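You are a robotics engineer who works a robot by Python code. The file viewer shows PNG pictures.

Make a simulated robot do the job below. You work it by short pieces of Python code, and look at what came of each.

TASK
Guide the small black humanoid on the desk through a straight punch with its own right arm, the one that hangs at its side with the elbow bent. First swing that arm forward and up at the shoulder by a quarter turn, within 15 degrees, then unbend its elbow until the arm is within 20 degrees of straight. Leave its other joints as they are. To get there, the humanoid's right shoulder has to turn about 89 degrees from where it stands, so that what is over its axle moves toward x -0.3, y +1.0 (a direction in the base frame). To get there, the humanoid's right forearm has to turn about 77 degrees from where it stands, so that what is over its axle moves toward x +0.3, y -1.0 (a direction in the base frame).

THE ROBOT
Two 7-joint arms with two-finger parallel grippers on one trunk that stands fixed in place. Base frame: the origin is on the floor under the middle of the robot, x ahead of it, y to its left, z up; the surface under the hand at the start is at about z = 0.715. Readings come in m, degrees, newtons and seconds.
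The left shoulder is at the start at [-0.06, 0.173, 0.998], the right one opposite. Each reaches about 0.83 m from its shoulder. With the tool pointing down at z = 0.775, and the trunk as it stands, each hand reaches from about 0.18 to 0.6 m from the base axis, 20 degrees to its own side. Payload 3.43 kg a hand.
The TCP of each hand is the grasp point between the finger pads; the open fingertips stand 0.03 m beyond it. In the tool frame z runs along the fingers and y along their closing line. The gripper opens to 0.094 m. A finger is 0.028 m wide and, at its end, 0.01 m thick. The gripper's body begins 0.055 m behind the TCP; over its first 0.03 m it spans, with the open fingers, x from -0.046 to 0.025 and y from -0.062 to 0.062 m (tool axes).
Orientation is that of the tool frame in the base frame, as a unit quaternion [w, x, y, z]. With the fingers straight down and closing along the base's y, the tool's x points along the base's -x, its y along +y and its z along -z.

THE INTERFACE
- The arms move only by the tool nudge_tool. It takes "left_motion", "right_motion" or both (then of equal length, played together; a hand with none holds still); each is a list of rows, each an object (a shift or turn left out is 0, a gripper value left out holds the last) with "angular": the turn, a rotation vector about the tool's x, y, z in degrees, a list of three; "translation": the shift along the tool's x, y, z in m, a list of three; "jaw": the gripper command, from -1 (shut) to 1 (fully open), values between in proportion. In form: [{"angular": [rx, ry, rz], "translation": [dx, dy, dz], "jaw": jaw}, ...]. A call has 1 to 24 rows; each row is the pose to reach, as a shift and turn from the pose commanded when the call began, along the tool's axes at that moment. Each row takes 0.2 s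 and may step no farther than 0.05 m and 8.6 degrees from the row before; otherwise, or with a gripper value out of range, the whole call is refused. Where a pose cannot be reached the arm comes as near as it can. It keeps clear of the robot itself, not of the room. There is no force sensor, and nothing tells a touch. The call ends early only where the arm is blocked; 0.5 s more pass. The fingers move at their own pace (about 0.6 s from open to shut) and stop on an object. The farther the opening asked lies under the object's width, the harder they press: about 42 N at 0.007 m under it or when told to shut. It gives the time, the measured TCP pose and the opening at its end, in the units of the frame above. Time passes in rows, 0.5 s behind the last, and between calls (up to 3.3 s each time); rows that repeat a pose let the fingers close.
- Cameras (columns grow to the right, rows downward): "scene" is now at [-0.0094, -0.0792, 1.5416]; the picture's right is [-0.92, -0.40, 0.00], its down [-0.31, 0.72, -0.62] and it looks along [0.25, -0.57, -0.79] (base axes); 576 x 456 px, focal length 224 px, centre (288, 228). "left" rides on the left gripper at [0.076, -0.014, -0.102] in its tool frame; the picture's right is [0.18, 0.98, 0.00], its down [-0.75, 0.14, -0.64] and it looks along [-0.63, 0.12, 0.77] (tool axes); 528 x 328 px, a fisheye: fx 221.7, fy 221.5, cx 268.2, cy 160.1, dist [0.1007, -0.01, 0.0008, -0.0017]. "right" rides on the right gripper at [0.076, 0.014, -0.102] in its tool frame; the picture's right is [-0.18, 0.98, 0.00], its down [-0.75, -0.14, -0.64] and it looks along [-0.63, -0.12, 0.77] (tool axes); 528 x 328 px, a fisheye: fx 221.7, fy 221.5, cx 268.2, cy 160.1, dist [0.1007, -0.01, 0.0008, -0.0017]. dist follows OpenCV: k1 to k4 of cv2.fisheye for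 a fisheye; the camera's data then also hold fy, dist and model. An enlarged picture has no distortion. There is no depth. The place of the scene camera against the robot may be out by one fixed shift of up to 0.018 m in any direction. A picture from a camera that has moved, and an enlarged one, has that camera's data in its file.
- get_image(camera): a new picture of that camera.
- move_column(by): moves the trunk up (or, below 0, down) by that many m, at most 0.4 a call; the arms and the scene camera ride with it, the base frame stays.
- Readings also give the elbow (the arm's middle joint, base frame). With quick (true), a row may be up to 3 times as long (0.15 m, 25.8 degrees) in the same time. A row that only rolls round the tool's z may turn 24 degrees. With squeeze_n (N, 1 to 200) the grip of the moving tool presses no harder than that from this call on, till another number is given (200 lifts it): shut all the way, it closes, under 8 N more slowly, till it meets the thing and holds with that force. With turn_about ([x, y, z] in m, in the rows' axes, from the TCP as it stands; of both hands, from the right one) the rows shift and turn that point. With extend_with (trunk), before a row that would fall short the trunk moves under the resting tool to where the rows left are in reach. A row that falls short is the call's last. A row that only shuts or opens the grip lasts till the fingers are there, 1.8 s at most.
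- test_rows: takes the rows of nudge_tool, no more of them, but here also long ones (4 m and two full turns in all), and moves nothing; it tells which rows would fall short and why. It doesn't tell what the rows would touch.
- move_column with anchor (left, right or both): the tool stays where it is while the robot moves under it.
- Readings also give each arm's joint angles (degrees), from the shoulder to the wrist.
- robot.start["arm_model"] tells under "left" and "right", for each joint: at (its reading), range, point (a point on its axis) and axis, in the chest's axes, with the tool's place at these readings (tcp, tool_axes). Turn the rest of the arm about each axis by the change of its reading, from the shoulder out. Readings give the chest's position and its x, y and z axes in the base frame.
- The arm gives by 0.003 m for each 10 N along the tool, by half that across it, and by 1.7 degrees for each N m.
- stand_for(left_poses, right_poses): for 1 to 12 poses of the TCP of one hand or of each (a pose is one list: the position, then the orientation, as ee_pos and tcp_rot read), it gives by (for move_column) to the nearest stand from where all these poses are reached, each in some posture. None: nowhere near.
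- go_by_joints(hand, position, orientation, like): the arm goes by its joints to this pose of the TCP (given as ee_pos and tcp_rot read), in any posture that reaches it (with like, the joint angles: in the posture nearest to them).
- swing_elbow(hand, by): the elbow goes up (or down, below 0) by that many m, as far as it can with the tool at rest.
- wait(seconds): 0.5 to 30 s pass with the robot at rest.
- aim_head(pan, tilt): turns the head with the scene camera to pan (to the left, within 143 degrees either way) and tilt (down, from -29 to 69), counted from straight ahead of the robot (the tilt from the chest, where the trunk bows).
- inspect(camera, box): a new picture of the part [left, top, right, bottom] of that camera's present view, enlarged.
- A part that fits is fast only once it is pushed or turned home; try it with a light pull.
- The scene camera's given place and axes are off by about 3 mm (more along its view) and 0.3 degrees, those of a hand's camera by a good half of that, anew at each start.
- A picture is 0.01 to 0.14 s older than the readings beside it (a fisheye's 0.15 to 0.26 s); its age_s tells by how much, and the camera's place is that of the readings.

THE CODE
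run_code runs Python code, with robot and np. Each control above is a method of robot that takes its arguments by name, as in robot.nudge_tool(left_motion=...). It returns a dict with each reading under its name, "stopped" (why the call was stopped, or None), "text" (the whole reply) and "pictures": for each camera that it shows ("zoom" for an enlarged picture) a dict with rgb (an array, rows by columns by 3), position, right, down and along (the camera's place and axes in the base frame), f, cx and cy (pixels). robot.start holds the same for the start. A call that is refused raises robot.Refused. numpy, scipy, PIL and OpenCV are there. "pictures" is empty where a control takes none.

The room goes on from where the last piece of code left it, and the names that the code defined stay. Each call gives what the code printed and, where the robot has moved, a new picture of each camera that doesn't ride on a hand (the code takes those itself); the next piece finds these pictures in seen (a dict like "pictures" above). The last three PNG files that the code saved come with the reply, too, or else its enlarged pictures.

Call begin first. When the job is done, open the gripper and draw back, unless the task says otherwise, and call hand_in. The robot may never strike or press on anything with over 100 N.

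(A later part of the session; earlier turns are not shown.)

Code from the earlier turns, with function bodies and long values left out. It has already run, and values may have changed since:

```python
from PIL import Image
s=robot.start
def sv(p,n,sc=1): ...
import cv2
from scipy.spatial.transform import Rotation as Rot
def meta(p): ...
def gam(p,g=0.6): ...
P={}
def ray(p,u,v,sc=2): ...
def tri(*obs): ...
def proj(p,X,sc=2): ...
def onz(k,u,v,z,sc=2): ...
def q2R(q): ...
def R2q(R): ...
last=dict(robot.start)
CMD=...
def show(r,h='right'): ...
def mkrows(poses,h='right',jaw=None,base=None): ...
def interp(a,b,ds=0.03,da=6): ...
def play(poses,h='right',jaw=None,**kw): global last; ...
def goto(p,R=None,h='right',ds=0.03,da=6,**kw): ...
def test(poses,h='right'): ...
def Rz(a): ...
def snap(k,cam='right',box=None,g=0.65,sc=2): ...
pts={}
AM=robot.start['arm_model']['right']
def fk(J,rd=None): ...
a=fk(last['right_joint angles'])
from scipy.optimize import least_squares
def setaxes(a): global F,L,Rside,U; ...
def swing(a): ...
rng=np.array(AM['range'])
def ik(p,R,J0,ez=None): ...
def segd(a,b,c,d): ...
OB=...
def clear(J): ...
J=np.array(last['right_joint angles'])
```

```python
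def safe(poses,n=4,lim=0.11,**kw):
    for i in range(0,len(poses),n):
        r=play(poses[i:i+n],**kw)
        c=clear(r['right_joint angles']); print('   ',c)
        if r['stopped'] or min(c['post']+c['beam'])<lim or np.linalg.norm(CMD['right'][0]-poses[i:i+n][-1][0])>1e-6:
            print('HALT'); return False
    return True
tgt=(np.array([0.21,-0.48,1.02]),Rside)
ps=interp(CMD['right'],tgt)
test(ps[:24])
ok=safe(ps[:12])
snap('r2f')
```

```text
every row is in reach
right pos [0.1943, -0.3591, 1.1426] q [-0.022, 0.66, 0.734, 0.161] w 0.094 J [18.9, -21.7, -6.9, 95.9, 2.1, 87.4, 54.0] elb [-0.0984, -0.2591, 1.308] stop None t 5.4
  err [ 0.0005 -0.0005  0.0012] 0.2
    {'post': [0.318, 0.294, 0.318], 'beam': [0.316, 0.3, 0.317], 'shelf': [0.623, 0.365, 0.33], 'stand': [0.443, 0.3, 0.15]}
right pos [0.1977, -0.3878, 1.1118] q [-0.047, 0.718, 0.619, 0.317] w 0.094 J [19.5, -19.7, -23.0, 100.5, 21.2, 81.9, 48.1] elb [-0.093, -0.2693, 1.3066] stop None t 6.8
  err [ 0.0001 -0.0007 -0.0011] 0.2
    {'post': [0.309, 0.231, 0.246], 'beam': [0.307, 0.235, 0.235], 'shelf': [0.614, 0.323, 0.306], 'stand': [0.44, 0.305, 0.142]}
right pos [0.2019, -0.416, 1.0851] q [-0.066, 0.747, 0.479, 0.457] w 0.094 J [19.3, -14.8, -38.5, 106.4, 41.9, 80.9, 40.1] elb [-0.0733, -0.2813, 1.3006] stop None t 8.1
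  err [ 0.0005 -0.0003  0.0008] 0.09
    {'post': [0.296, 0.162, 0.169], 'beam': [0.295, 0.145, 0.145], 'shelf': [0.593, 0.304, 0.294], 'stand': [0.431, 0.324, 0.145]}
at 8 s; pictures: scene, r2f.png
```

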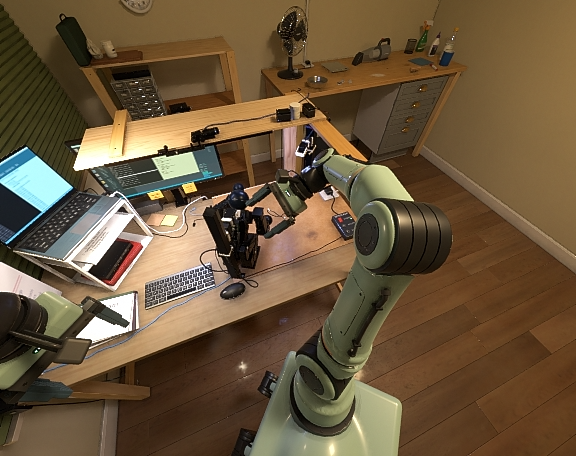

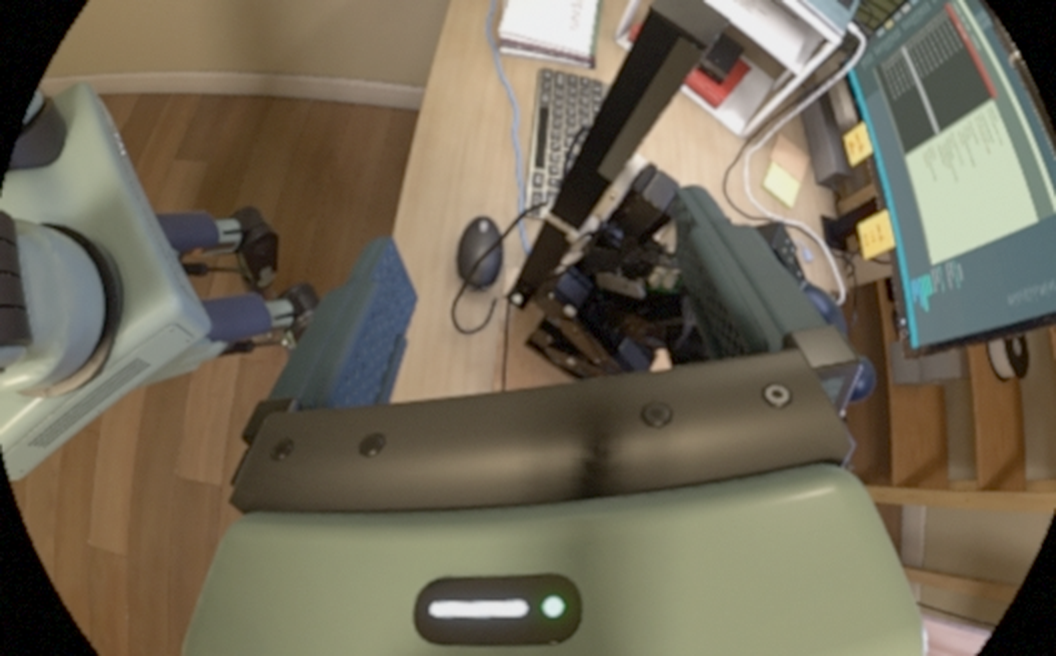

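```python
mid=(np.array([0.22,-0.46,0.98]),Rside)
ps=interp(CMD['right'],mid,0.02,6)
print([round(segd(p-R.apply([0,0,.205]),p,*OB['beam']),3) for p,R in ps])
ok=safe(ps,n=3)
snap('r3f')
```

```text
[np.float64(0.127), np.float64(0.114), np.float64(0.107), np.float64(0.108), np.float64(0.116), np.float64(0.13), np.float64(0.147), np.float64(0.167), np.float64(0.189)]
right pos [0.208, -0.43, 1.051] q [-0.078, 0.747, 0.362, 0.552] w 0.094 J [19.4, -6.9, -49.1, 113.4, 60.0, 84.1, 30.7] elb [-0.0388, -0.3041, 1.2965] stop None t 9.2
  err [0.0004 0.0005 0.0015] 0.31
    {'post': [0.282, 0.13, 0.137], 'beam': [0.283, 0.108, 0.108], 'shelf': [0.554, 0.313, 0.294], 'stand': [0.41, 0.333, 0.144]}
HALT
at 9 s; pictures: scene, r3f.png
```

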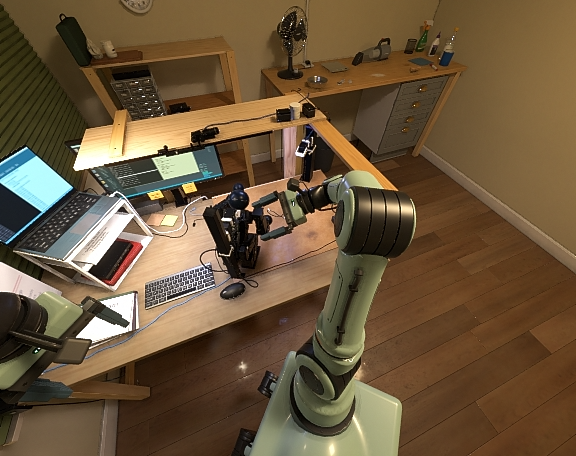

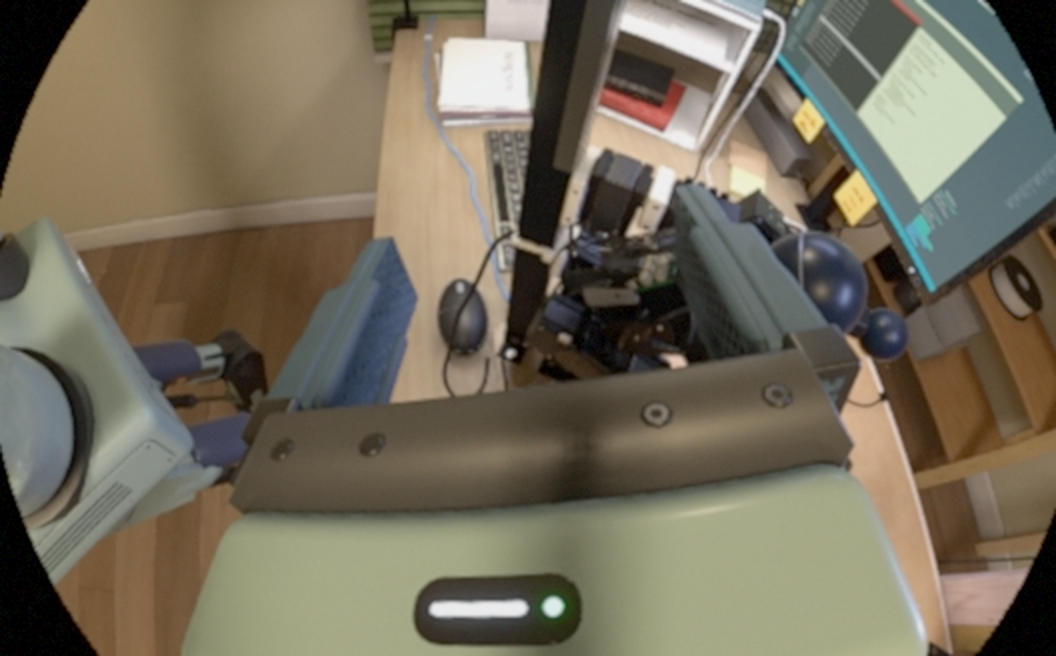

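```python
p,R=CMD['right']
a=(p+np.array([0.015,0.01,-0.03]),R)
ps=interp(CMD['right'],a,0.02)+interp(a,(np.array([0.225,-0.47,0.95]),Rside),0.02,6)
print([round(float(segd(p-R.apply([0,0,.205]),p,*OB['beam'])),3) for p,R in ps])
ok=safe(ps,n=3)
snap('r3f')
```

```text
[0.118, 0.131, 0.134, 0.143, 0.156, 0.173, 0.193, 0.213]
right pos [0.2231, -0.428, 1.008] q [-0.084, 0.743, 0.32, 0.582] w 0.094 J [20.7, 2.4, -51.6, 117.6, 70.3, 87.5, 21.8] elb [0.0053, -0.3185, 1.2801] stop None t 10.3
  err [0.0001 0.0007 0.0001] 0.3
    {'post': [0.273, 0.142, 0.143], 'beam': [0.276, 0.134, 0.134], 'shelf': [0.508, 0.323, 0.304], 'stand': [0.374, 0.315, 0.13]}
right pos [0.224, -0.4533, 0.9739] q [-0.096, 0.722, 0.19, 0.658] w 0.094 J [29.7, 17.5, -50.9, 119.8, 87.5, 102.9, 18.5] elb [0.0672, -0.3546, 1.2364] stop None t 11.4
  err [-0.0002  0.0002  0.0007] 0.21
    {'post': [0.257, 0.124, 0.124], 'beam': [0.262, 0.16, 0.175], 'shelf': [0.433, 0.361, 0.308], 'stand': [0.304, 0.291, 0.142]}
right pos [0.2257, -0.4694, 0.9504] q [-0.099, 0.699, 0.101, 0.701] w 0.094 J [40.6, 23.5, -40.3, 121.0, 96.1, 107.4, 19.0] elb [0.0758, -0.3791, 1.2103] stop None t 12.4
  err [0.0007 0.0006 0.0004] 0.33
    {'post': [0.235, 0.116, 0.116], 'beam': [0.241, 0.175, 0.215], 'shelf': [0.405, 0.376, 0.314], 'stand': [0.285, 0.282, 0.152]}
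at 12 s; pictures: scene, r3f.png
```

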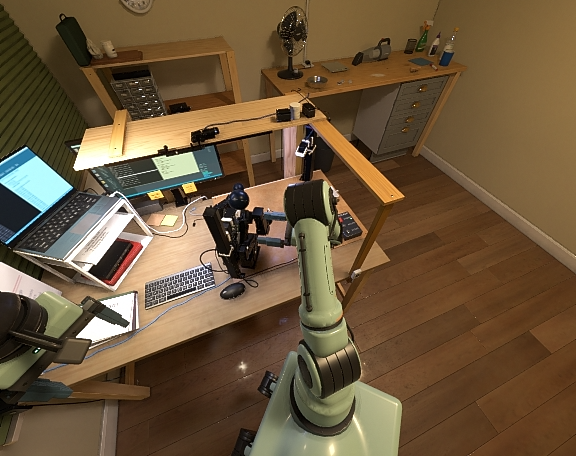

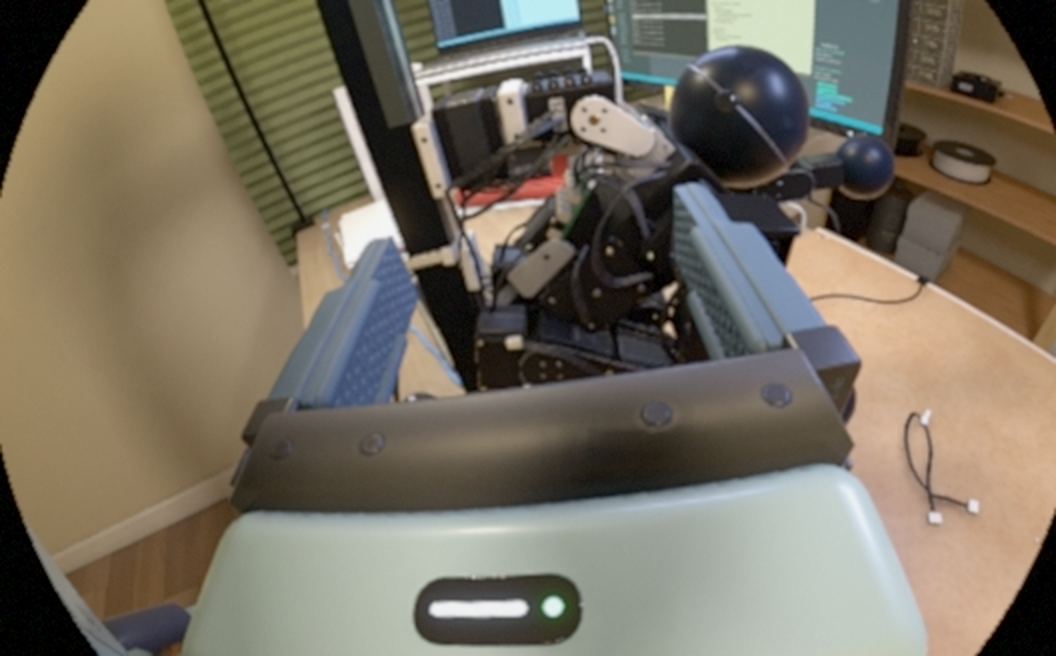

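```python
ps=interp(CMD['right'],(np.array([0.215,-0.555,0.87]),Rside),0.02,6)
ok=safe(ps,n=2,lim=0.1)
snap('r4f')
```

```text
right pos [0.2218, -0.4978, 0.9241] q [-0.099, 0.699, 0.101, 0.701] w 0.094 J [50.2, 28.7, -31.8, 113.9, 95.8, 107.3, 19.5] elb [0.071, -0.4063, 1.1809] stop None t 13.4
  err [0.0001 0.0005 0.0008] 0.33
    {'post': [0.21, 0.112, 0.112], 'beam': [0.214, 0.168, 0.23], 'shelf': [0.387, 0.367, 0.32], 'stand': [0.282, 0.282, 0.174]}
right pos [0.2188, -0.5264, 0.8966] q [-0.099, 0.699, 0.102, 0.701] w 0.094 J [59.5, 33.9, -22.9, 105.9, 94.7, 105.6, 20.5] elb [0.0567, -0.433, 1.1548] stop None t 14.4
  err [ 0.0005  0.0003 -0.0001] 0.33
    {'post': [0.181, 0.114, 0.114], 'beam': [0.184, 0.158, 0.25], 'shelf': [0.378, 0.363, 0.33], 'stand': [0.293, 0.293, 0.199]}
right pos [0.2161, -0.5527, 0.87] q [-0.099, 0.699, 0.102, 0.701] w 0.094 J [67.6, 39.0, -14.2, 97.4, 92.7, 102.9, 22.5] elb [0.0403, -0.4548, 1.1269] stop None t 15.3
  err [0.0011 0.0023 0.    ] 0.33
    {'post': [0.155, 0.112, 0.124], 'beam': [0.157, 0.147, 0.272], 'shelf': [0.378, 0.365, 0.341], 'stand': [0.312, 0.312, 0.222]}
at 15 s; pictures: scene, r4f.png
```

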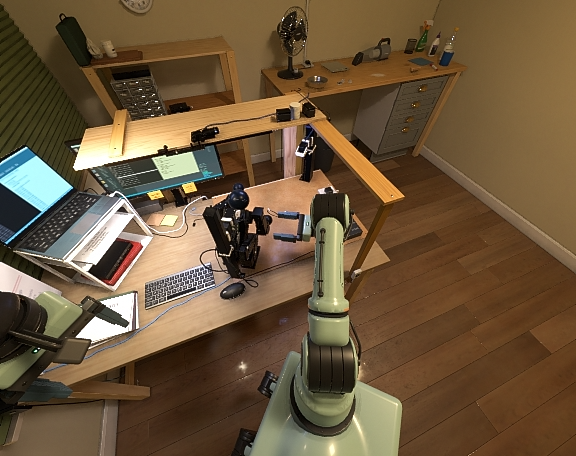

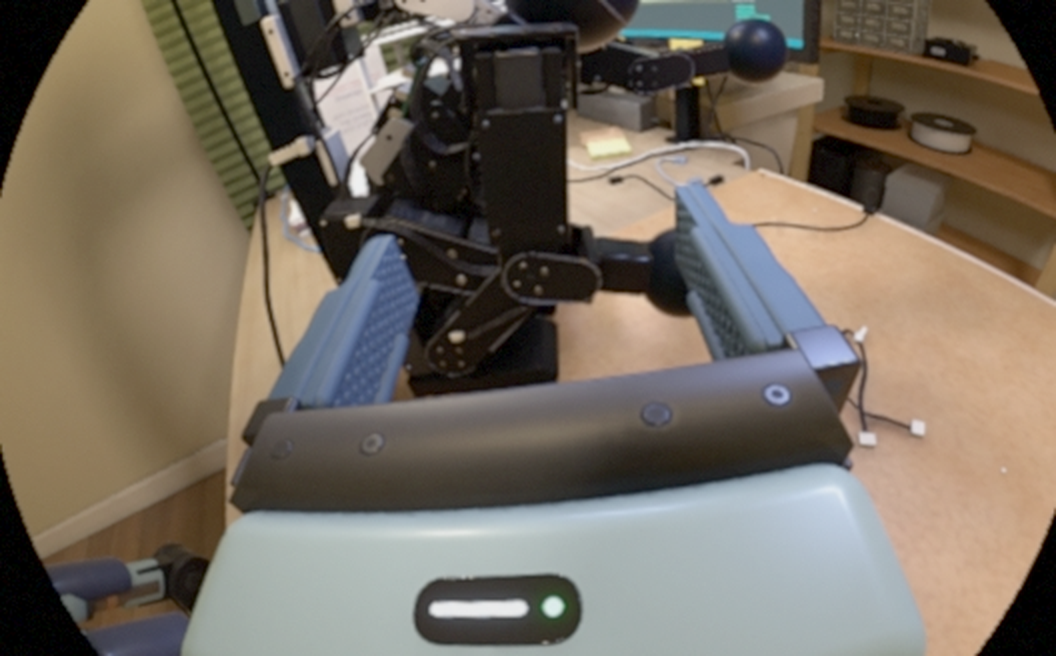

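```python
snap('r4',box=[200,0,370,170],g=0.5)
snap('s4','scene',box=[215,175,295,255],g=0.5)
ok=safe(interp(CMD['right'],(np.array([0.228,-0.60,0.89]),Rside),0.02,6),n=3,lim=0.1)
snap('r5',box=[140,20,320,200],g=0.5)
```

```text
right pos [0.2279, -0.6004, 0.89] q [-0.098, 0.699, 0.101, 0.701] w 0.094 J [68.8, 40.8, -13.4, 85.4, 94.6, 102.3, 32.8] elb [0.036, -0.4589, 1.1175] stop None t 16.4
  err [-0.0001 -0.0004  0.    ] 0.43
    {'post': [0.149, 0.12, 0.162], 'beam': [0.153, 0.141, 0.25], 'shelf': [0.378, 0.345, 0.304], 'stand': [0.316, 0.316, 0.256]}
at 16 s; pictures: scene, r4.png, s4.png, r5.png
```

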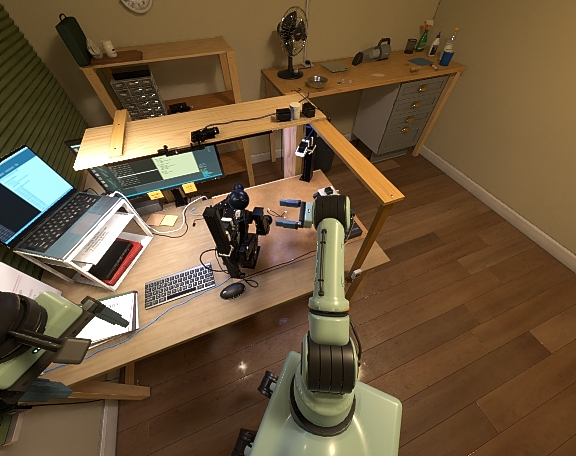

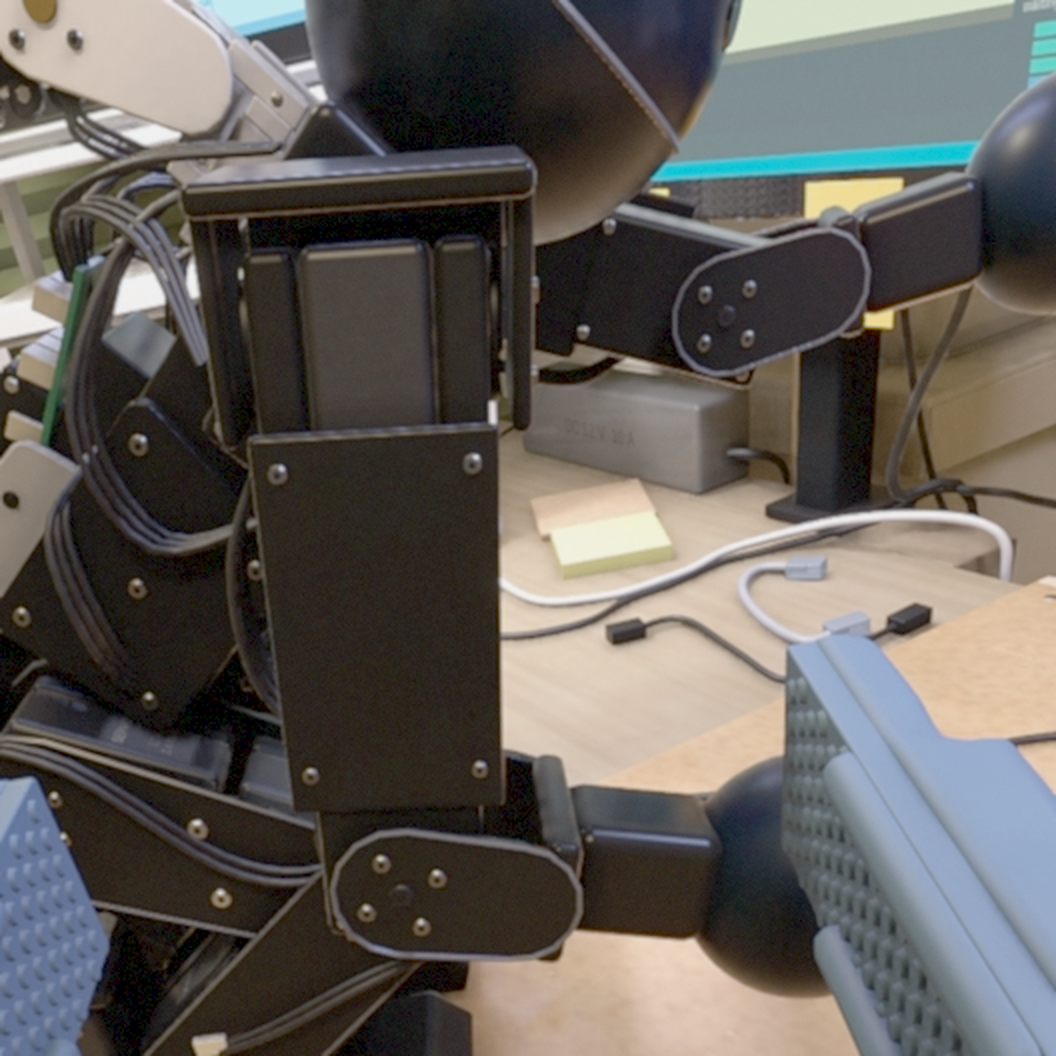

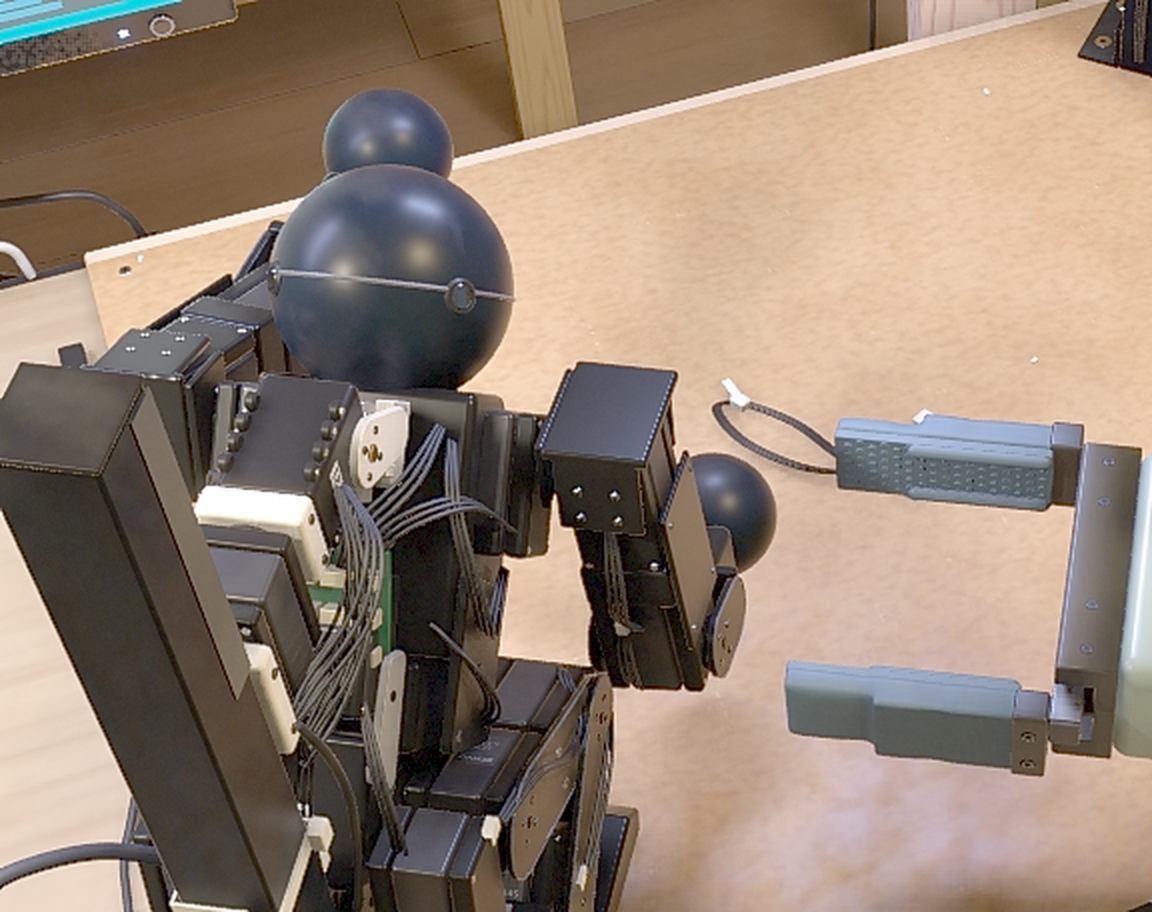

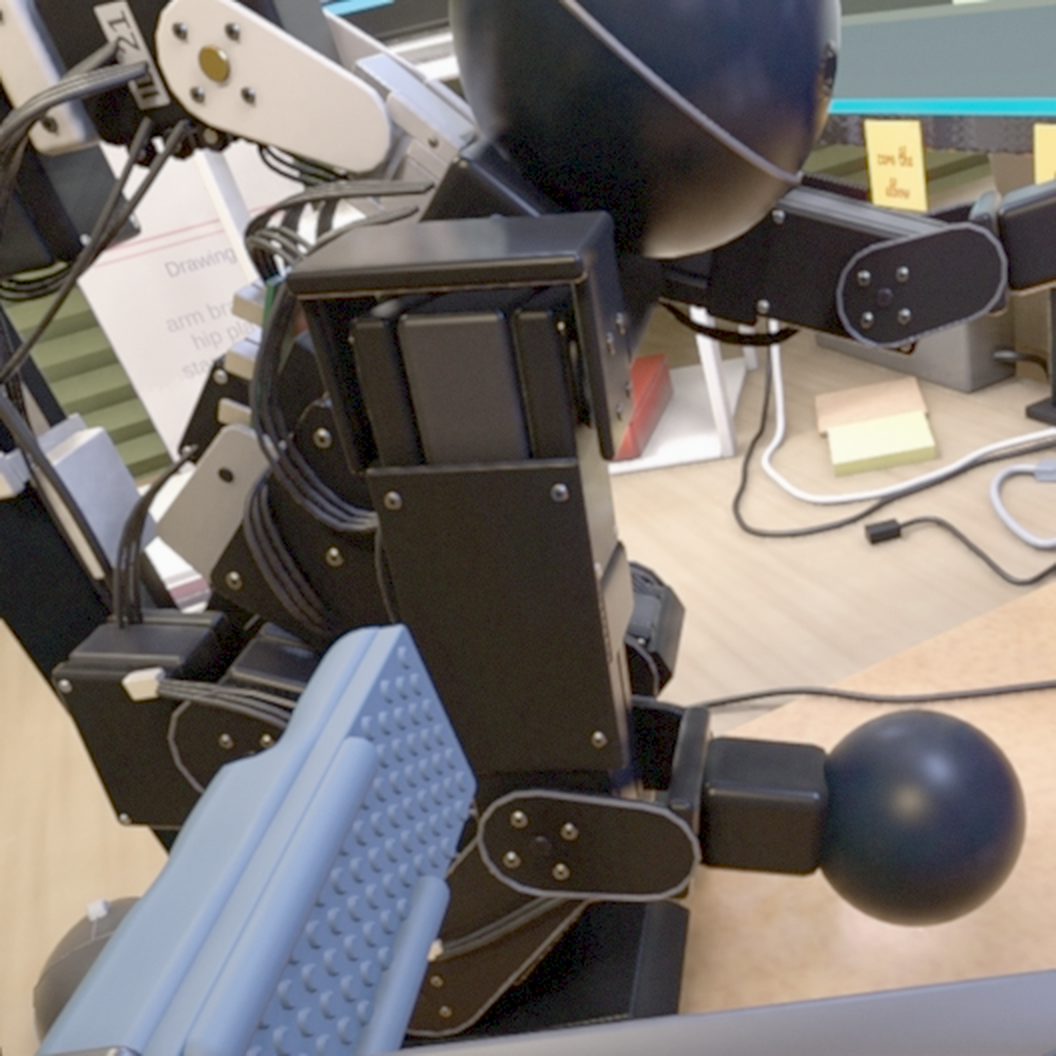

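```python
def H(X): return np.array([X@L,X@F,X[2]])
def W(l,f,z): return l*L+f*F+z*U
feat={'TL':[('r4',277,474),('r5',392,501),('r0',627,578),('r1',374,536)],
'TR':[('r4',472,462),('r5',560,491),('r0',539,631),('r1',374,653)],
'TL2':[('r4',277,474),('r5',392,501)],'TR2':[('r4',472,462),('r5',560,491)],
'BR':[('r4',480,768),('r5',598,739)],
'elbow':[('r4',401,895),('r5',541,846)],
'e1':[('r4',381,863),('r5',519,819)],'e2':[('r4',437,878),('r5',569,831)],'e3':[('r4',367,912),('r5',511,859)],'e4':[('r4',421,927),('r5',561,871)],
'topBR':[('r4',182,187),('r5',291,276),('r0',579,643),('r1',423,649)],
'topFR':[('r4',530,167),('r5',585,259),('r0',436,726),('r1',419,835)],
'topFL':[('r4',515,147),('r5',608,212),('r0',565,855),('r1',621,821)],
'Lelbow':[('r4',727,316),('r5',884,297)],'Ls1':[('r4',609,227),('r5',778,215)],'Ls2':[('r4',583,331),('r5',763,306)],
'tor1':[('r4',138,443),('r5',322,436)],'tor2':[('r4',137,588),('r5',334,555)],'tor3':[('r4',21,616),('r5',234,579)],
'horn':[('r5',213,63),('r0',903,946),('r1',973,565),('r3f',594,120)],
'fs1':[('r4',536,283),('r5',611,343)],'fs2':[('r4',536,372),('r5',620,412)],
'conn1':[('r0',380,522),('r1',135,689),('r4f',867,439),('r3f',935,518)],
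}
for n,o in feat.items():
    X,e=tri(*o); pts[n]=X; print(n,X,H(X),e)
for n in ['s1','s2','s3','s4','screw','screwb','BL']: print(n,H(pts[n]))
```

```text
TL [ 0.2807 -0.5209  0.9048] [0.1212 0.5791 0.9048] [0.0007, 0.0009, 0.0011, 0.0009]
TR [ 0.2877 -0.5482  0.9017] [0.1202 0.6073 0.9017] [0.0008, 0.001, 0.0007, 0.0007]
TL2 [ 0.2821 -0.5201  0.9045] [0.1228 0.5788 0.9045] [0.0007, 0.0007]
TR2 [ 0.2907 -0.5469  0.9008] [0.1234 0.607  0.9008] [0.0007, 0.0007]
BR [ 0.2825 -0.5434  0.8554] [0.1165 0.6013 0.8554] [0.0007, 0.0007]
elbow [ 0.273  -0.5285  0.8359] [0.1116 0.5843 0.8359] [0.0005, 0.0005]
e1 [ 0.2727 -0.5263  0.8429] [0.112  0.5821 0.8429] [0.0006, 0.0006]
e2 [ 0.2746 -0.5351  0.8386] [0.1113 0.5911 0.8386] [0.0007, 0.0007]
e3 [ 0.2699 -0.5227  0.8345] [0.1103 0.5779 0.8345] [0.0007, 0.0007]
e4 [ 0.2728 -0.531   0.8293] [0.1107 0.5866 0.8293] [0.0007, 0.0007]
topBR [ 0.2842 -0.5158  0.939 ] [0.126  0.5753 0.939 ] [0.0002, 0.0013, 0.002, 0.0012]
topFR [ 0.2952 -0.5591  0.9334] [0.1242 0.6199 0.9334] [0.0006, 0.0013, 0.0017, 0.0012]
topFL [ 0.3265 -0.5501  0.934 ] [0.1568 0.6202 0.934 ] [0.0007, 0.0011, 0.0015, 0.0011]
Lelbow [ 0.4381 -0.5703  0.8869] [0.2581 0.6712 0.8869] [0.0009, 0.0009]
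Ls1 [ 0.4455 -0.5426  0.9079] [0.2731 0.6467 0.9079] [0.0011, 0.0011]
Ls2 [ 0.4418 -0.5352  0.8873] [0.2716 0.6387 0.8873] [0.0008, 0.0008]
tor1 [ 0.3291 -0.4705  0.9005] [0.1819 0.5446 0.9005] [0.0008, 0.0008]
tor2 [ 0.3269 -0.4611  0.874 ] [0.1824 0.535  0.874 ] [0.0009, 0.0009]
tor3 [ 0.32   -0.4358  0.8725] [0.1831 0.5088 0.8725] [0.0008, 0.0008]
horn [ 0.3461 -0.4673  0.9666] [0.1991 0.5463 0.9666] [0.0006, 0.0014, 0.001, 0.0007]
fs1 [ 0.306  -0.5555  0.9192] [0.1356 0.6195 0.9192] [0.0005, 0.0005]
fs2 [ 0.3049 -0.5544  0.9082] [0.1349 0.6182 0.9082] [0.0006, 0.0006]
conn1 [ 0.2825 -0.7092  0.7239] [0.0695 0.7602 0.7239] [0.0011, 0.0022, 0.0005, 0.0014]
s1 [0.135  0.5642 0.9233]
s2 [0.135  0.5652 0.9344]
s3 [0.1465 0.5631 0.9253]
s4 [0.1466 0.5644 0.9358]
screw [0.1265 0.5666 0.8997]
screwb [0.1477 0.5654 0.8996]
BL [0.1591 0.5787 0.9363]
at 16 s; pictures: none, as the robot has not moved
```

```python
def ang(k,a,b,z):
    d=onz(k,*b,z)-onz(k,*a,z); return round(float(np.degrees(np.arctan2(d[1],d[0]))),2),round(float(np.linalg.norm(d)),4)
print('ears',ang('s4',(460,297),(275,277),.97))
print('top back',ang('s4',(644,463),(540,452),.939),'front',ang('s4',(677,371),(578,363),.934))
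print('r1 back',ang('r1',(423,649),(638,634),.939),'front',ang('r1',(419,835),(621,821),.934))
print('r0 back',ang('r0',(579,643),(703,792),.939),'front',ang('r0',(436,726),(565,855),.934))
print('torso top',ang('s4',(352,383),(264,375),.98), 'white',ang('s4',(308,497),(205,487),.975))
def fitsph(obs,x0):
    R=[ray(P[k],u,v) for k,u,v in obs]
    f=lambda x:[np.linalg.norm(np.cross(x[:3]-o,d))-x[3] for o,d in R]
    r=least_squares(f,x0); return r.x,r.fun
obs=[('r5',922,710),('r5',1026,820),('r5',922,925),('r5',848,740),('r5',848,893),('r5',996,745),('r5',996,894),
('r4',783,757),('r4',810,997),('r4',712,940),('r4',712,803),('r1',273,578),('r1',315,492),('r1',300,648),('r1',350,678),('r0',508,618),('r0',585,546),('r0',530,570)]
x,e=fitsph(obs,[.3,-.6,.82,.02]); print(x,H(x[:3]),e)
ball0=x[:3]; d=H(ball0)-H(pts['elbow']); print(d,np.degrees(np.arctan2(d[2],d[1])),np.hypot(d[1],d[2]))
```

```text
ears (15.1, 0.0603)
top back (15.66, 0.0334) front (17.31, 0.0328)
r1 back (14.54, 0.0328) front (14.78, 0.0332)
r0 back (11.53, 0.0333) front (15.05, 0.0321)
torso top (16.64, 0.0272) white (16.45, 0.031)
[ 0.3105 -0.596   0.8154  0.0228] [0.1285 0.6597 0.8154] [ 0.001  -0.0004 -0.0003  0.0005 -0.0008  0.     -0.0003 -0.0007  0.0013
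 -0.0005 -0.0002  0.0011 -0.0001  0.0012  0.0003 -0.0017  0.0009 -0.0012]
[ 0.0168  0.0754 -0.0205] -15.20050277809616 0.07813090753889357
at 16 s; pictures: none, as the robot has not moved
```

```python
piv=W(.14,.5947,.916)
setaxes(15.3)
print(piv,H(piv))
a0=-7.3
def armpose(a,dl=-0.021,r=0.043):
    S=swing(a); return (piv+dl*L+S.apply(-U)*r, S*Rside)
ok=safe(interp(CMD['right'],armpose(a0,-0.07),0.02,6),n=3,lim=0.1,jaw=0.35)
snap('r6f'); snap('r6',box=[190,0,370,180],g=0.5)
```

```text
[ 0.3031 -0.5304  0.916 ] [0.1524 0.5916 0.916 ]
right pos [0.2349, -0.5423, 0.8744] q [-0.138, 0.705, 0.05, 0.694] w 0.063 J [66.0, 37.3, -12.6, 100.3, 94.5, 99.7, 29.0] elb [0.0435, -0.4478, 1.1308] stop None t 17.5
  err [0.0007 0.0013 0.0011] 0.13
    {'post': [0.163, 0.125, 0.133], 'beam': [0.165, 0.154, 0.272], 'shelf': [0.378, 0.362, 0.336], 'stand': [0.306, 0.306, 0.204]}
at 17 s; pictures: scene, r6f.png, r6.png
```

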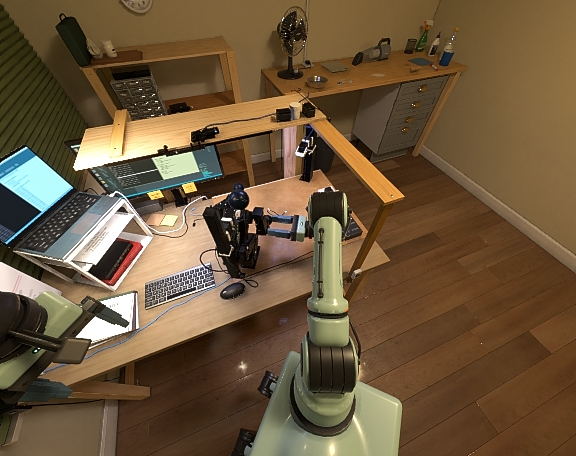

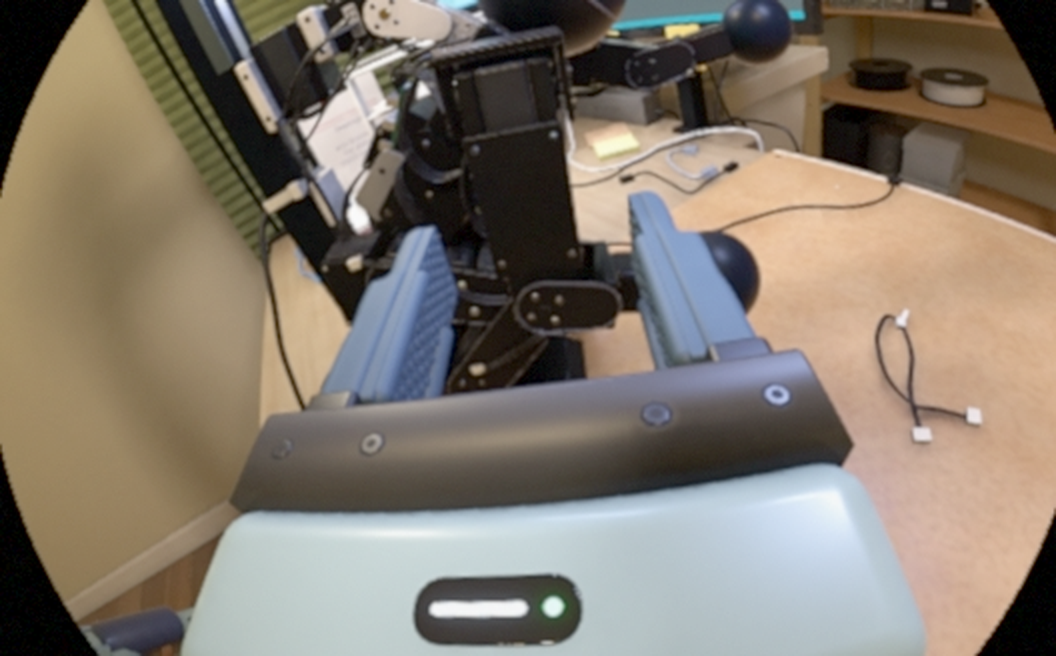

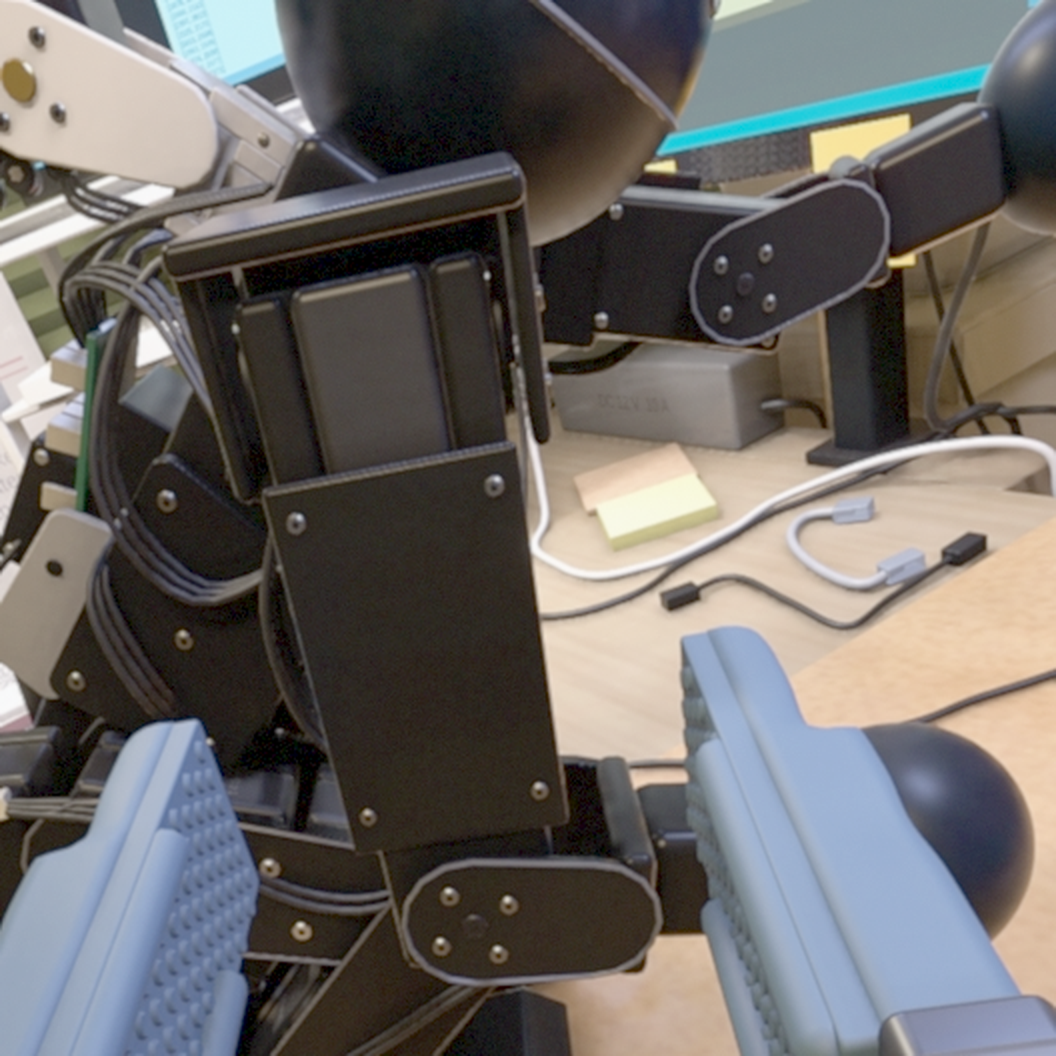

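```python
add={'TL':(296,522),'TR':(494,485),'BR':(540,790),'elbow':(475,925),'e1':(449,896),'e2':(508,903),'e3':(441,945),'e4':(498,954),'topBR':(164,252),'topFR':(521,170),'Lelbow':(744,284),'Ls1':(616,211),'Ls2':(601,320),'tor1':(167,500),'tor2':(183,639),'tor3':(76,680),'horn':(17,80)}
for n,uv in add.items(): feat[n].append(('r6',*uv))
feat['BLs']=[('r4',310,775),('r6',368,816)]
feat['th1']=[('r4',197,828),('r6',269,868)]
feat['conn1'].append(('r6f',921,434))
feat['conn2']=[('r0',305,575),('r1',145,796),('r4f',918,428),('r3f',974,507),('r6f',974,416)]
feat['ear']=[('r0',630,1032),('r1',860,915),('r3f',729,100)]
for n in ('TL2','TR2'): feat.pop(n,None)
# tool rotation per view, from the matching full picture
def toolR(k):
    f={'r0':'r0f','r1':'r1f','r4':'r4f','r6':'r6f'}.get(k,k)
    return None
Rc_t=np.array([[-0.1828,0.9832,0],[-0.754,-0.1403,-0.6417],[-0.6309,-0.1172,0.7669]]).T
def camR(p): return np.array([p['right'],p['down'],p['along']]).T
TR_={}
for k in ('r0','r1','r3','r4','r6'):
    TR_[k]=TR_[k+'f']=camR(P[k+'f'])@Rc_t.T
TR_['r5']=q2R([-0.098,0.699,0.101,0.701]).as_matrix()
names=list(feat)
def cray(k,u,v,c):
    o,d=ray(P[k],u,v); T=TR_[k]
    return o+T@c[:3], T@Rot.from_rotvec(c[3:]).apply(T.T@d)
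def res(x):
    c=x[:6]; out=list(c[:3]/0.002)+list(c[3:]/np.radians(.2))
    for i,n in enumerate(names):
        X=x[6+3*i:9+3*i]
        for k,u,v in feat[n]:
            o,d=cray(k,u,v,c); out+=list(np.cross(X-o,d)/np.linalg.norm(X-o)/(0.004 if k.endswith('f') or n.startswith('top') else 0.002))
    return np.array(out)
x0=np.r_[np.zeros(6),np.concatenate([tri(*feat[n])[0] for n in names])]
sol=least_squares(res,x0,loss='soft_l1'); cal=sol.x[:6]; print(cal[:3],np.degrees(cal[3:]),np.sqrt(np.mean(res(x0)**2)),np.sqrt(np.mean(sol.fun**2)))
B={n:sol.x[6+3*i:9+3*i] for i,n in enumerate(names)}
for n in names: print(n,H(B[n]))
```

```text
[ 0.0052  0.0081 -0.0033] [ 1.2621 -0.5098 -0.2997] 1.7570843998312606 1.488878547683017
TL [0.1335 0.5786 0.9069]
TR [0.1335 0.6078 0.9037]
BR [0.1277 0.6021 0.857 ]
elbow [0.1199 0.586  0.8384]
e1 [0.1208 0.5834 0.8451]
e2 [0.1214 0.5923 0.8403]
e3 [0.1192 0.5791 0.8364]
e4 [0.12   0.5879 0.831 ]
topBR [0.1389 0.5744 0.942 ]
topFR [0.1384 0.6206 0.9366]
topFL [0.1712 0.6199 0.9366]
Lelbow [0.2835 0.6673 0.8861]
Ls1 [0.2953 0.6411 0.9084]
Ls2 [0.2929 0.6329 0.8871]
tor1 [0.1902 0.542  0.9026]
tor2 [0.19   0.5325 0.8759]
tor3 [0.1861 0.5081 0.8755]
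horn [0.2119 0.5417 0.9686]
fs1 [0.1436 0.6208 0.9228]
fs2 [0.1426 0.6196 0.9119]
conn1 [0.0845 0.7653 0.7281]
BLs [0.1225 0.5744 0.8633]
th1 [0.1509 0.5423 0.8402]
conn2 [0.0846 0.8023 0.7287]
ear [0.2022 0.6096 0.9717]
at 17 s; pictures: none, as the robot has not moved
```

```python
views=['r0','r1','r3','r4','r5','r6']
def res2(x):
    c=x[:6]; out=list(c[:3]/0.002)+list(c[3:]/np.radians(.2))
    V={k:x[6+6*i:12+6*i] for i,k in enumerate(views)}
    for v in V.values(): out+=list(v[:3]/0.0007)+list(v[3:]/np.radians(.2))
    o0=6+6*len(views)
    for i,n in enumerate(names):
        X=x[o0+3*i:o0+3+3*i]
        for k,u,v in feat[n]:
            o,d=cray(k,u,v,c+V[k[:2]]); out+=list(np.cross(X-o,d)/np.linalg.norm(X-o)/(0.005 if k.endswith('f') or n.startswith('top') else 0.002))
    return np.array(out)
x0=np.r_[np.zeros(6+36),np.concatenate([tri(*feat[n])[0] for n in names])]
sol=least_squares(res2,x0); cal=sol.x[:6]; print(cal[:3],np.degrees(cal[3:]),np.sqrt(np.mean(sol.fun**2)))
for i,k in enumerate(views): v=sol.x[6+6*i:12+6*i]; print(k,v[:3],np.degrees(v[3:]))
B={n:sol.x[42+3*i:45+3*i] for i,n in enumerate(names)}
for n in names: print(n,H(B[n]))
def overlay(k,segs,name,g=.5):
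    im=np.ascontiguousarray(cv2.resize(gam(P[k],g)['rgb'],None,fx=2,fy=2,interpolation=cv2.INTER_CUBIC))
    for a,b,c in segs:
        q=np.array([proj(P[k],a+(b-a)*t) for t in np.linspace(0,1,8)]); cv2.polylines(im,[q.round().astype(np.int32)],False,c,1,cv2.LINE_AA)
    Image.fromarray(im).save(name)
def pads(p,R,w,c):
    S=[]
    for sgn in (1,-1):
        q=[p+R.apply([x,sgn*w/2,z]) for x,z in [(.014,-.02),(.014,.03),(-.014,.03),(-.014,-.02)]]
        S+=[(q[i],q[i+1],c) for i in range(3)]
    return S
cur=lambda:(np.array(last['right_ee_pos']),q2R(last['right_tcp_rot']))
overlay('r6',pads(*cur(),.063,(0,255,0))+pads(*armpose(a0),.034,(255,0,0))+[(piv-.03*L,piv+.03*L,(255,255,0))],'o.png')
```

```text
[ 0.0004 -0.0002 -0.0014] [ 0.0025  0.0931 -0.078 ] 0.2847399648376884
r0 [-0.0002 -0.     -0.0002] [-0.0579 -0.0276  0.0631]
r1 [ 0.0001 -0.      0.0001] [-0.0379  0.0994 -0.0553]
r3 [-0.0004 -0.0002  0.0001] [ 0.1327 -0.0902 -0.019 ]
r4 [ 0.0005 -0.0006  0.0001] [0.0769 0.1127 0.1358]
r5 [-0.0001 -0.0006  0.0002] [ 0.0464 -0.0989  0.0701]
r6 [ 0.0001  0.0015 -0.0005] [-0.1577  0.0976 -0.2727]
TL [0.1332 0.5754 0.9056]
TR [0.133  0.6035 0.9022]
BR [0.1274 0.5978 0.8566]
elbow [0.1225 0.5809 0.837 ]
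e1 [0.123  0.5786 0.8438]
e2 [0.1226 0.5876 0.8396]
e3 [0.1213 0.5744 0.8354]
e4 [0.1218 0.5831 0.8302]
topBR [0.1381 0.5714 0.94  ]
topFR [0.1375 0.6163 0.9344]
topFL [0.1699 0.6157 0.9348]
Lelbow [0.2691 0.6643 0.8883]
Ls1 [0.2814 0.6398 0.9095]
Ls2 [0.2809 0.6317 0.889 ]
tor1 [0.1901 0.5405 0.9019]
tor2 [0.1908 0.5307 0.8755]
tor3 [0.1905 0.5049 0.8742]
horn [0.2105 0.5412 0.9665]
fs1 [0.1459 0.6157 0.9203]
fs2 [0.1453 0.6143 0.9094]
conn1 [0.0855 0.7584 0.7236]
BLs [0.1291 0.5693 0.8593]
th1 [0.1663 0.5343 0.832 ]
conn2 [0.0854 0.7963 0.7227]
ear [0.1997 0.6043 0.9714]
at 17 s; pictures: o.png
```

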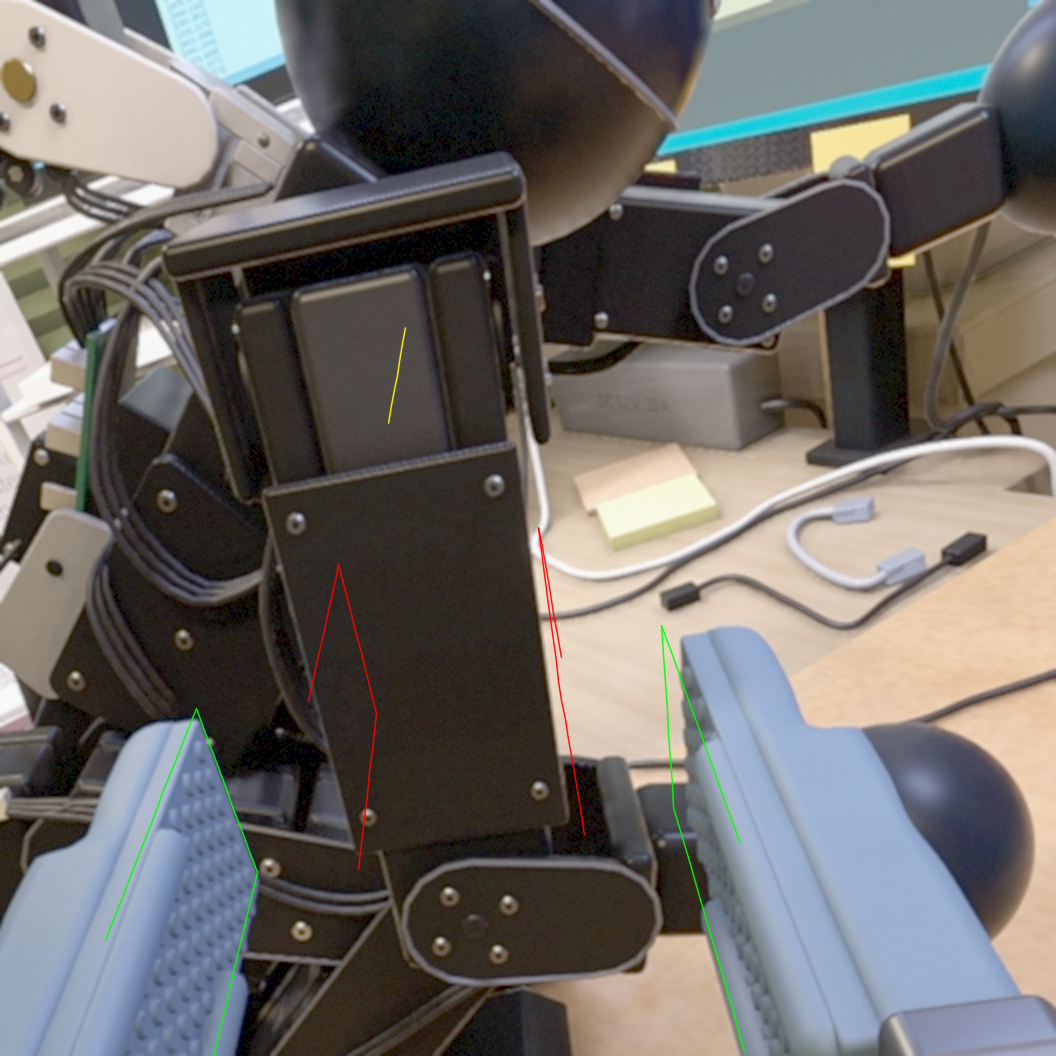

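```python
piv=W(.1524,.5912,.9172)
ok=safe(interp(CMD['right'],armpose(a0,-0.021),0.008,6),n=8,lim=0.1)
r=robot.wait(seconds=0.7); last=r; show(r)
snap('r7f'); snap('s7','scene',box=[215,175,295,255],g=0.5)
```

```text
right pos [0.2823, -0.5303, 0.8752] q [-0.14, 0.705, 0.05, 0.693] w 0.063 J [61.5, 36.7, -10.2, 100.2, 98.0, 94.1, 29.7] elb [0.0619, -0.4415, 1.1363] stop None t 19.5
  err [0.001  0.     0.0007] 0.19
    {'post': [0.181, 0.162, 0.174], 'beam': [0.183, 0.175, 0.283], 'shelf': [0.371, 0.348, 0.323], 'stand': [0.288, 0.288, 0.171]}
right pos [0.2825, -0.5303, 0.8749] q [-0.139, 0.705, 0.05, 0.693] w 0.063 J [61.5, 36.7, -10.2, 100.2, 98.0, 94.1, 29.6] elb [0.0619, -0.4415, 1.1363] stop None t 20.2
at 20 s; pictures: scene, r7f.png, s7.png
```

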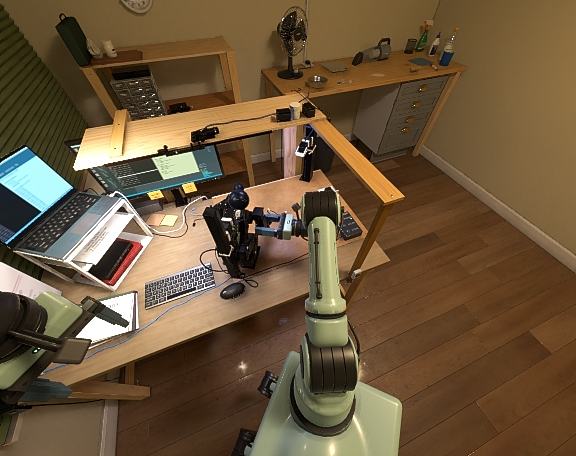

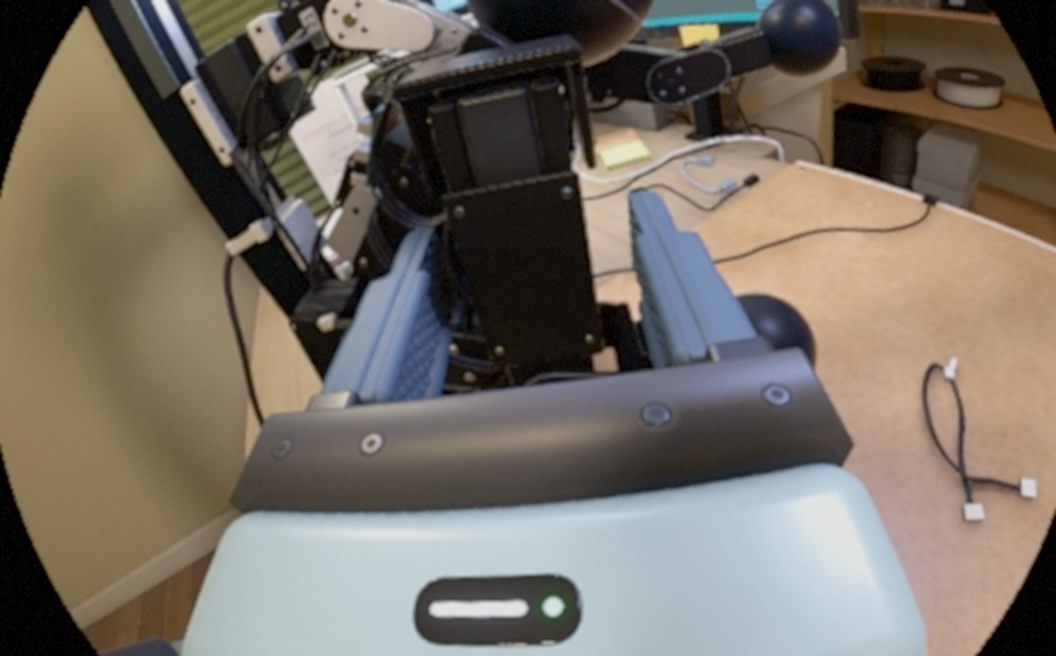

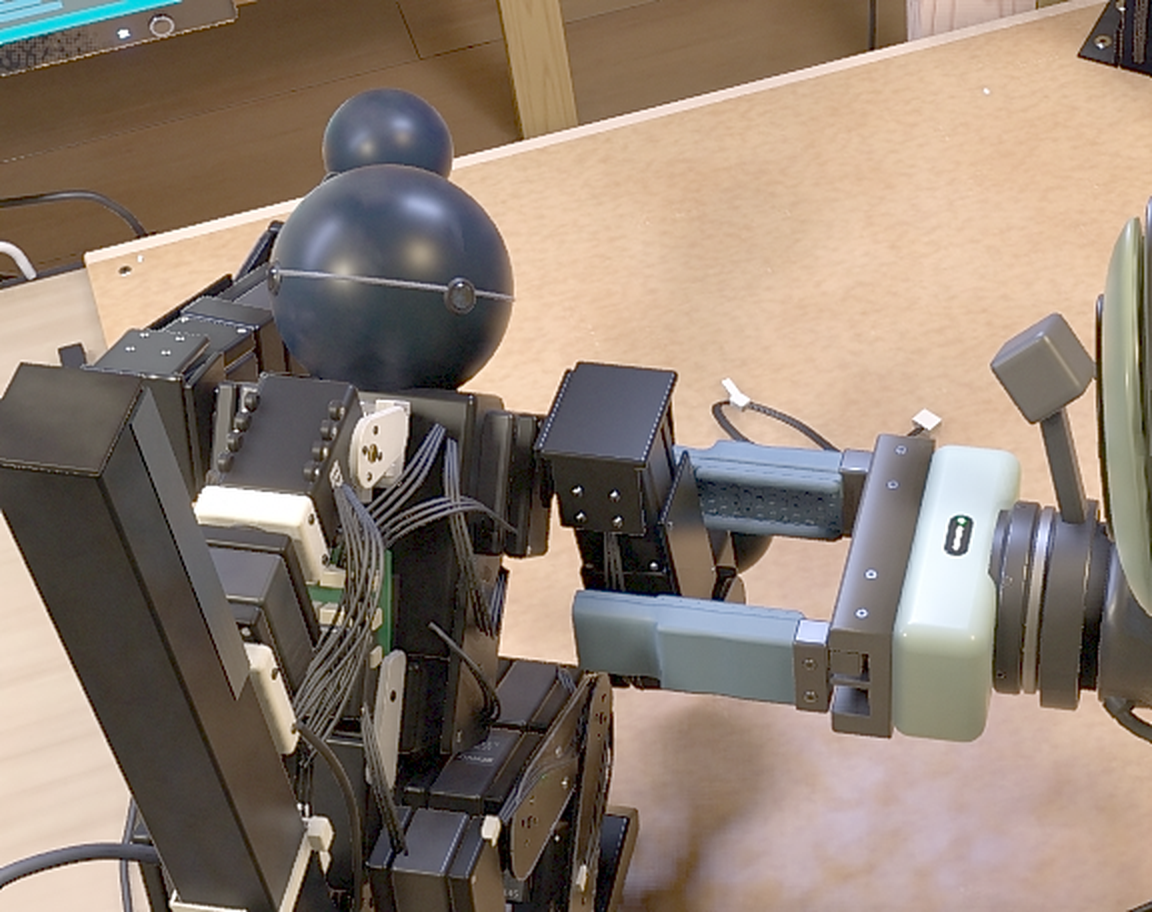

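```python
test([armpose(a0+a) for a in np.linspace(0,89,16)[1:]])
r=play([CMD['right']]*3,jaw=-1,squeeze_n=15)
r=robot.wait(seconds=1.0); last=r; show(r)
snap('r8f'); snap('s8','scene',box=[215,175,295,255],g=0.5)
```

```text
every row is in reach
right pos [0.2826, -0.5295, 0.8732] q [-0.14, 0.705, 0.05, 0.693] w 0.04 J [61.5, 36.8, -10.2, 100.1, 97.9, 94.2, 29.6] elb [0.0619, -0.4415, 1.1363] stop None t 22.5
  err [ 0.0013  0.0008 -0.0013] 0.19
right pos [0.2826, -0.5296, 0.8731] q [-0.14, 0.705, 0.051, 0.693] w 0.04 J [61.5, 36.8, -10.2, 100.1, 97.9, 94.2, 29.6] elb [0.0619, -0.4415, 1.1363] stop None t 23.5
at 24 s; pictures: scene, r8f.png, s8.png
```

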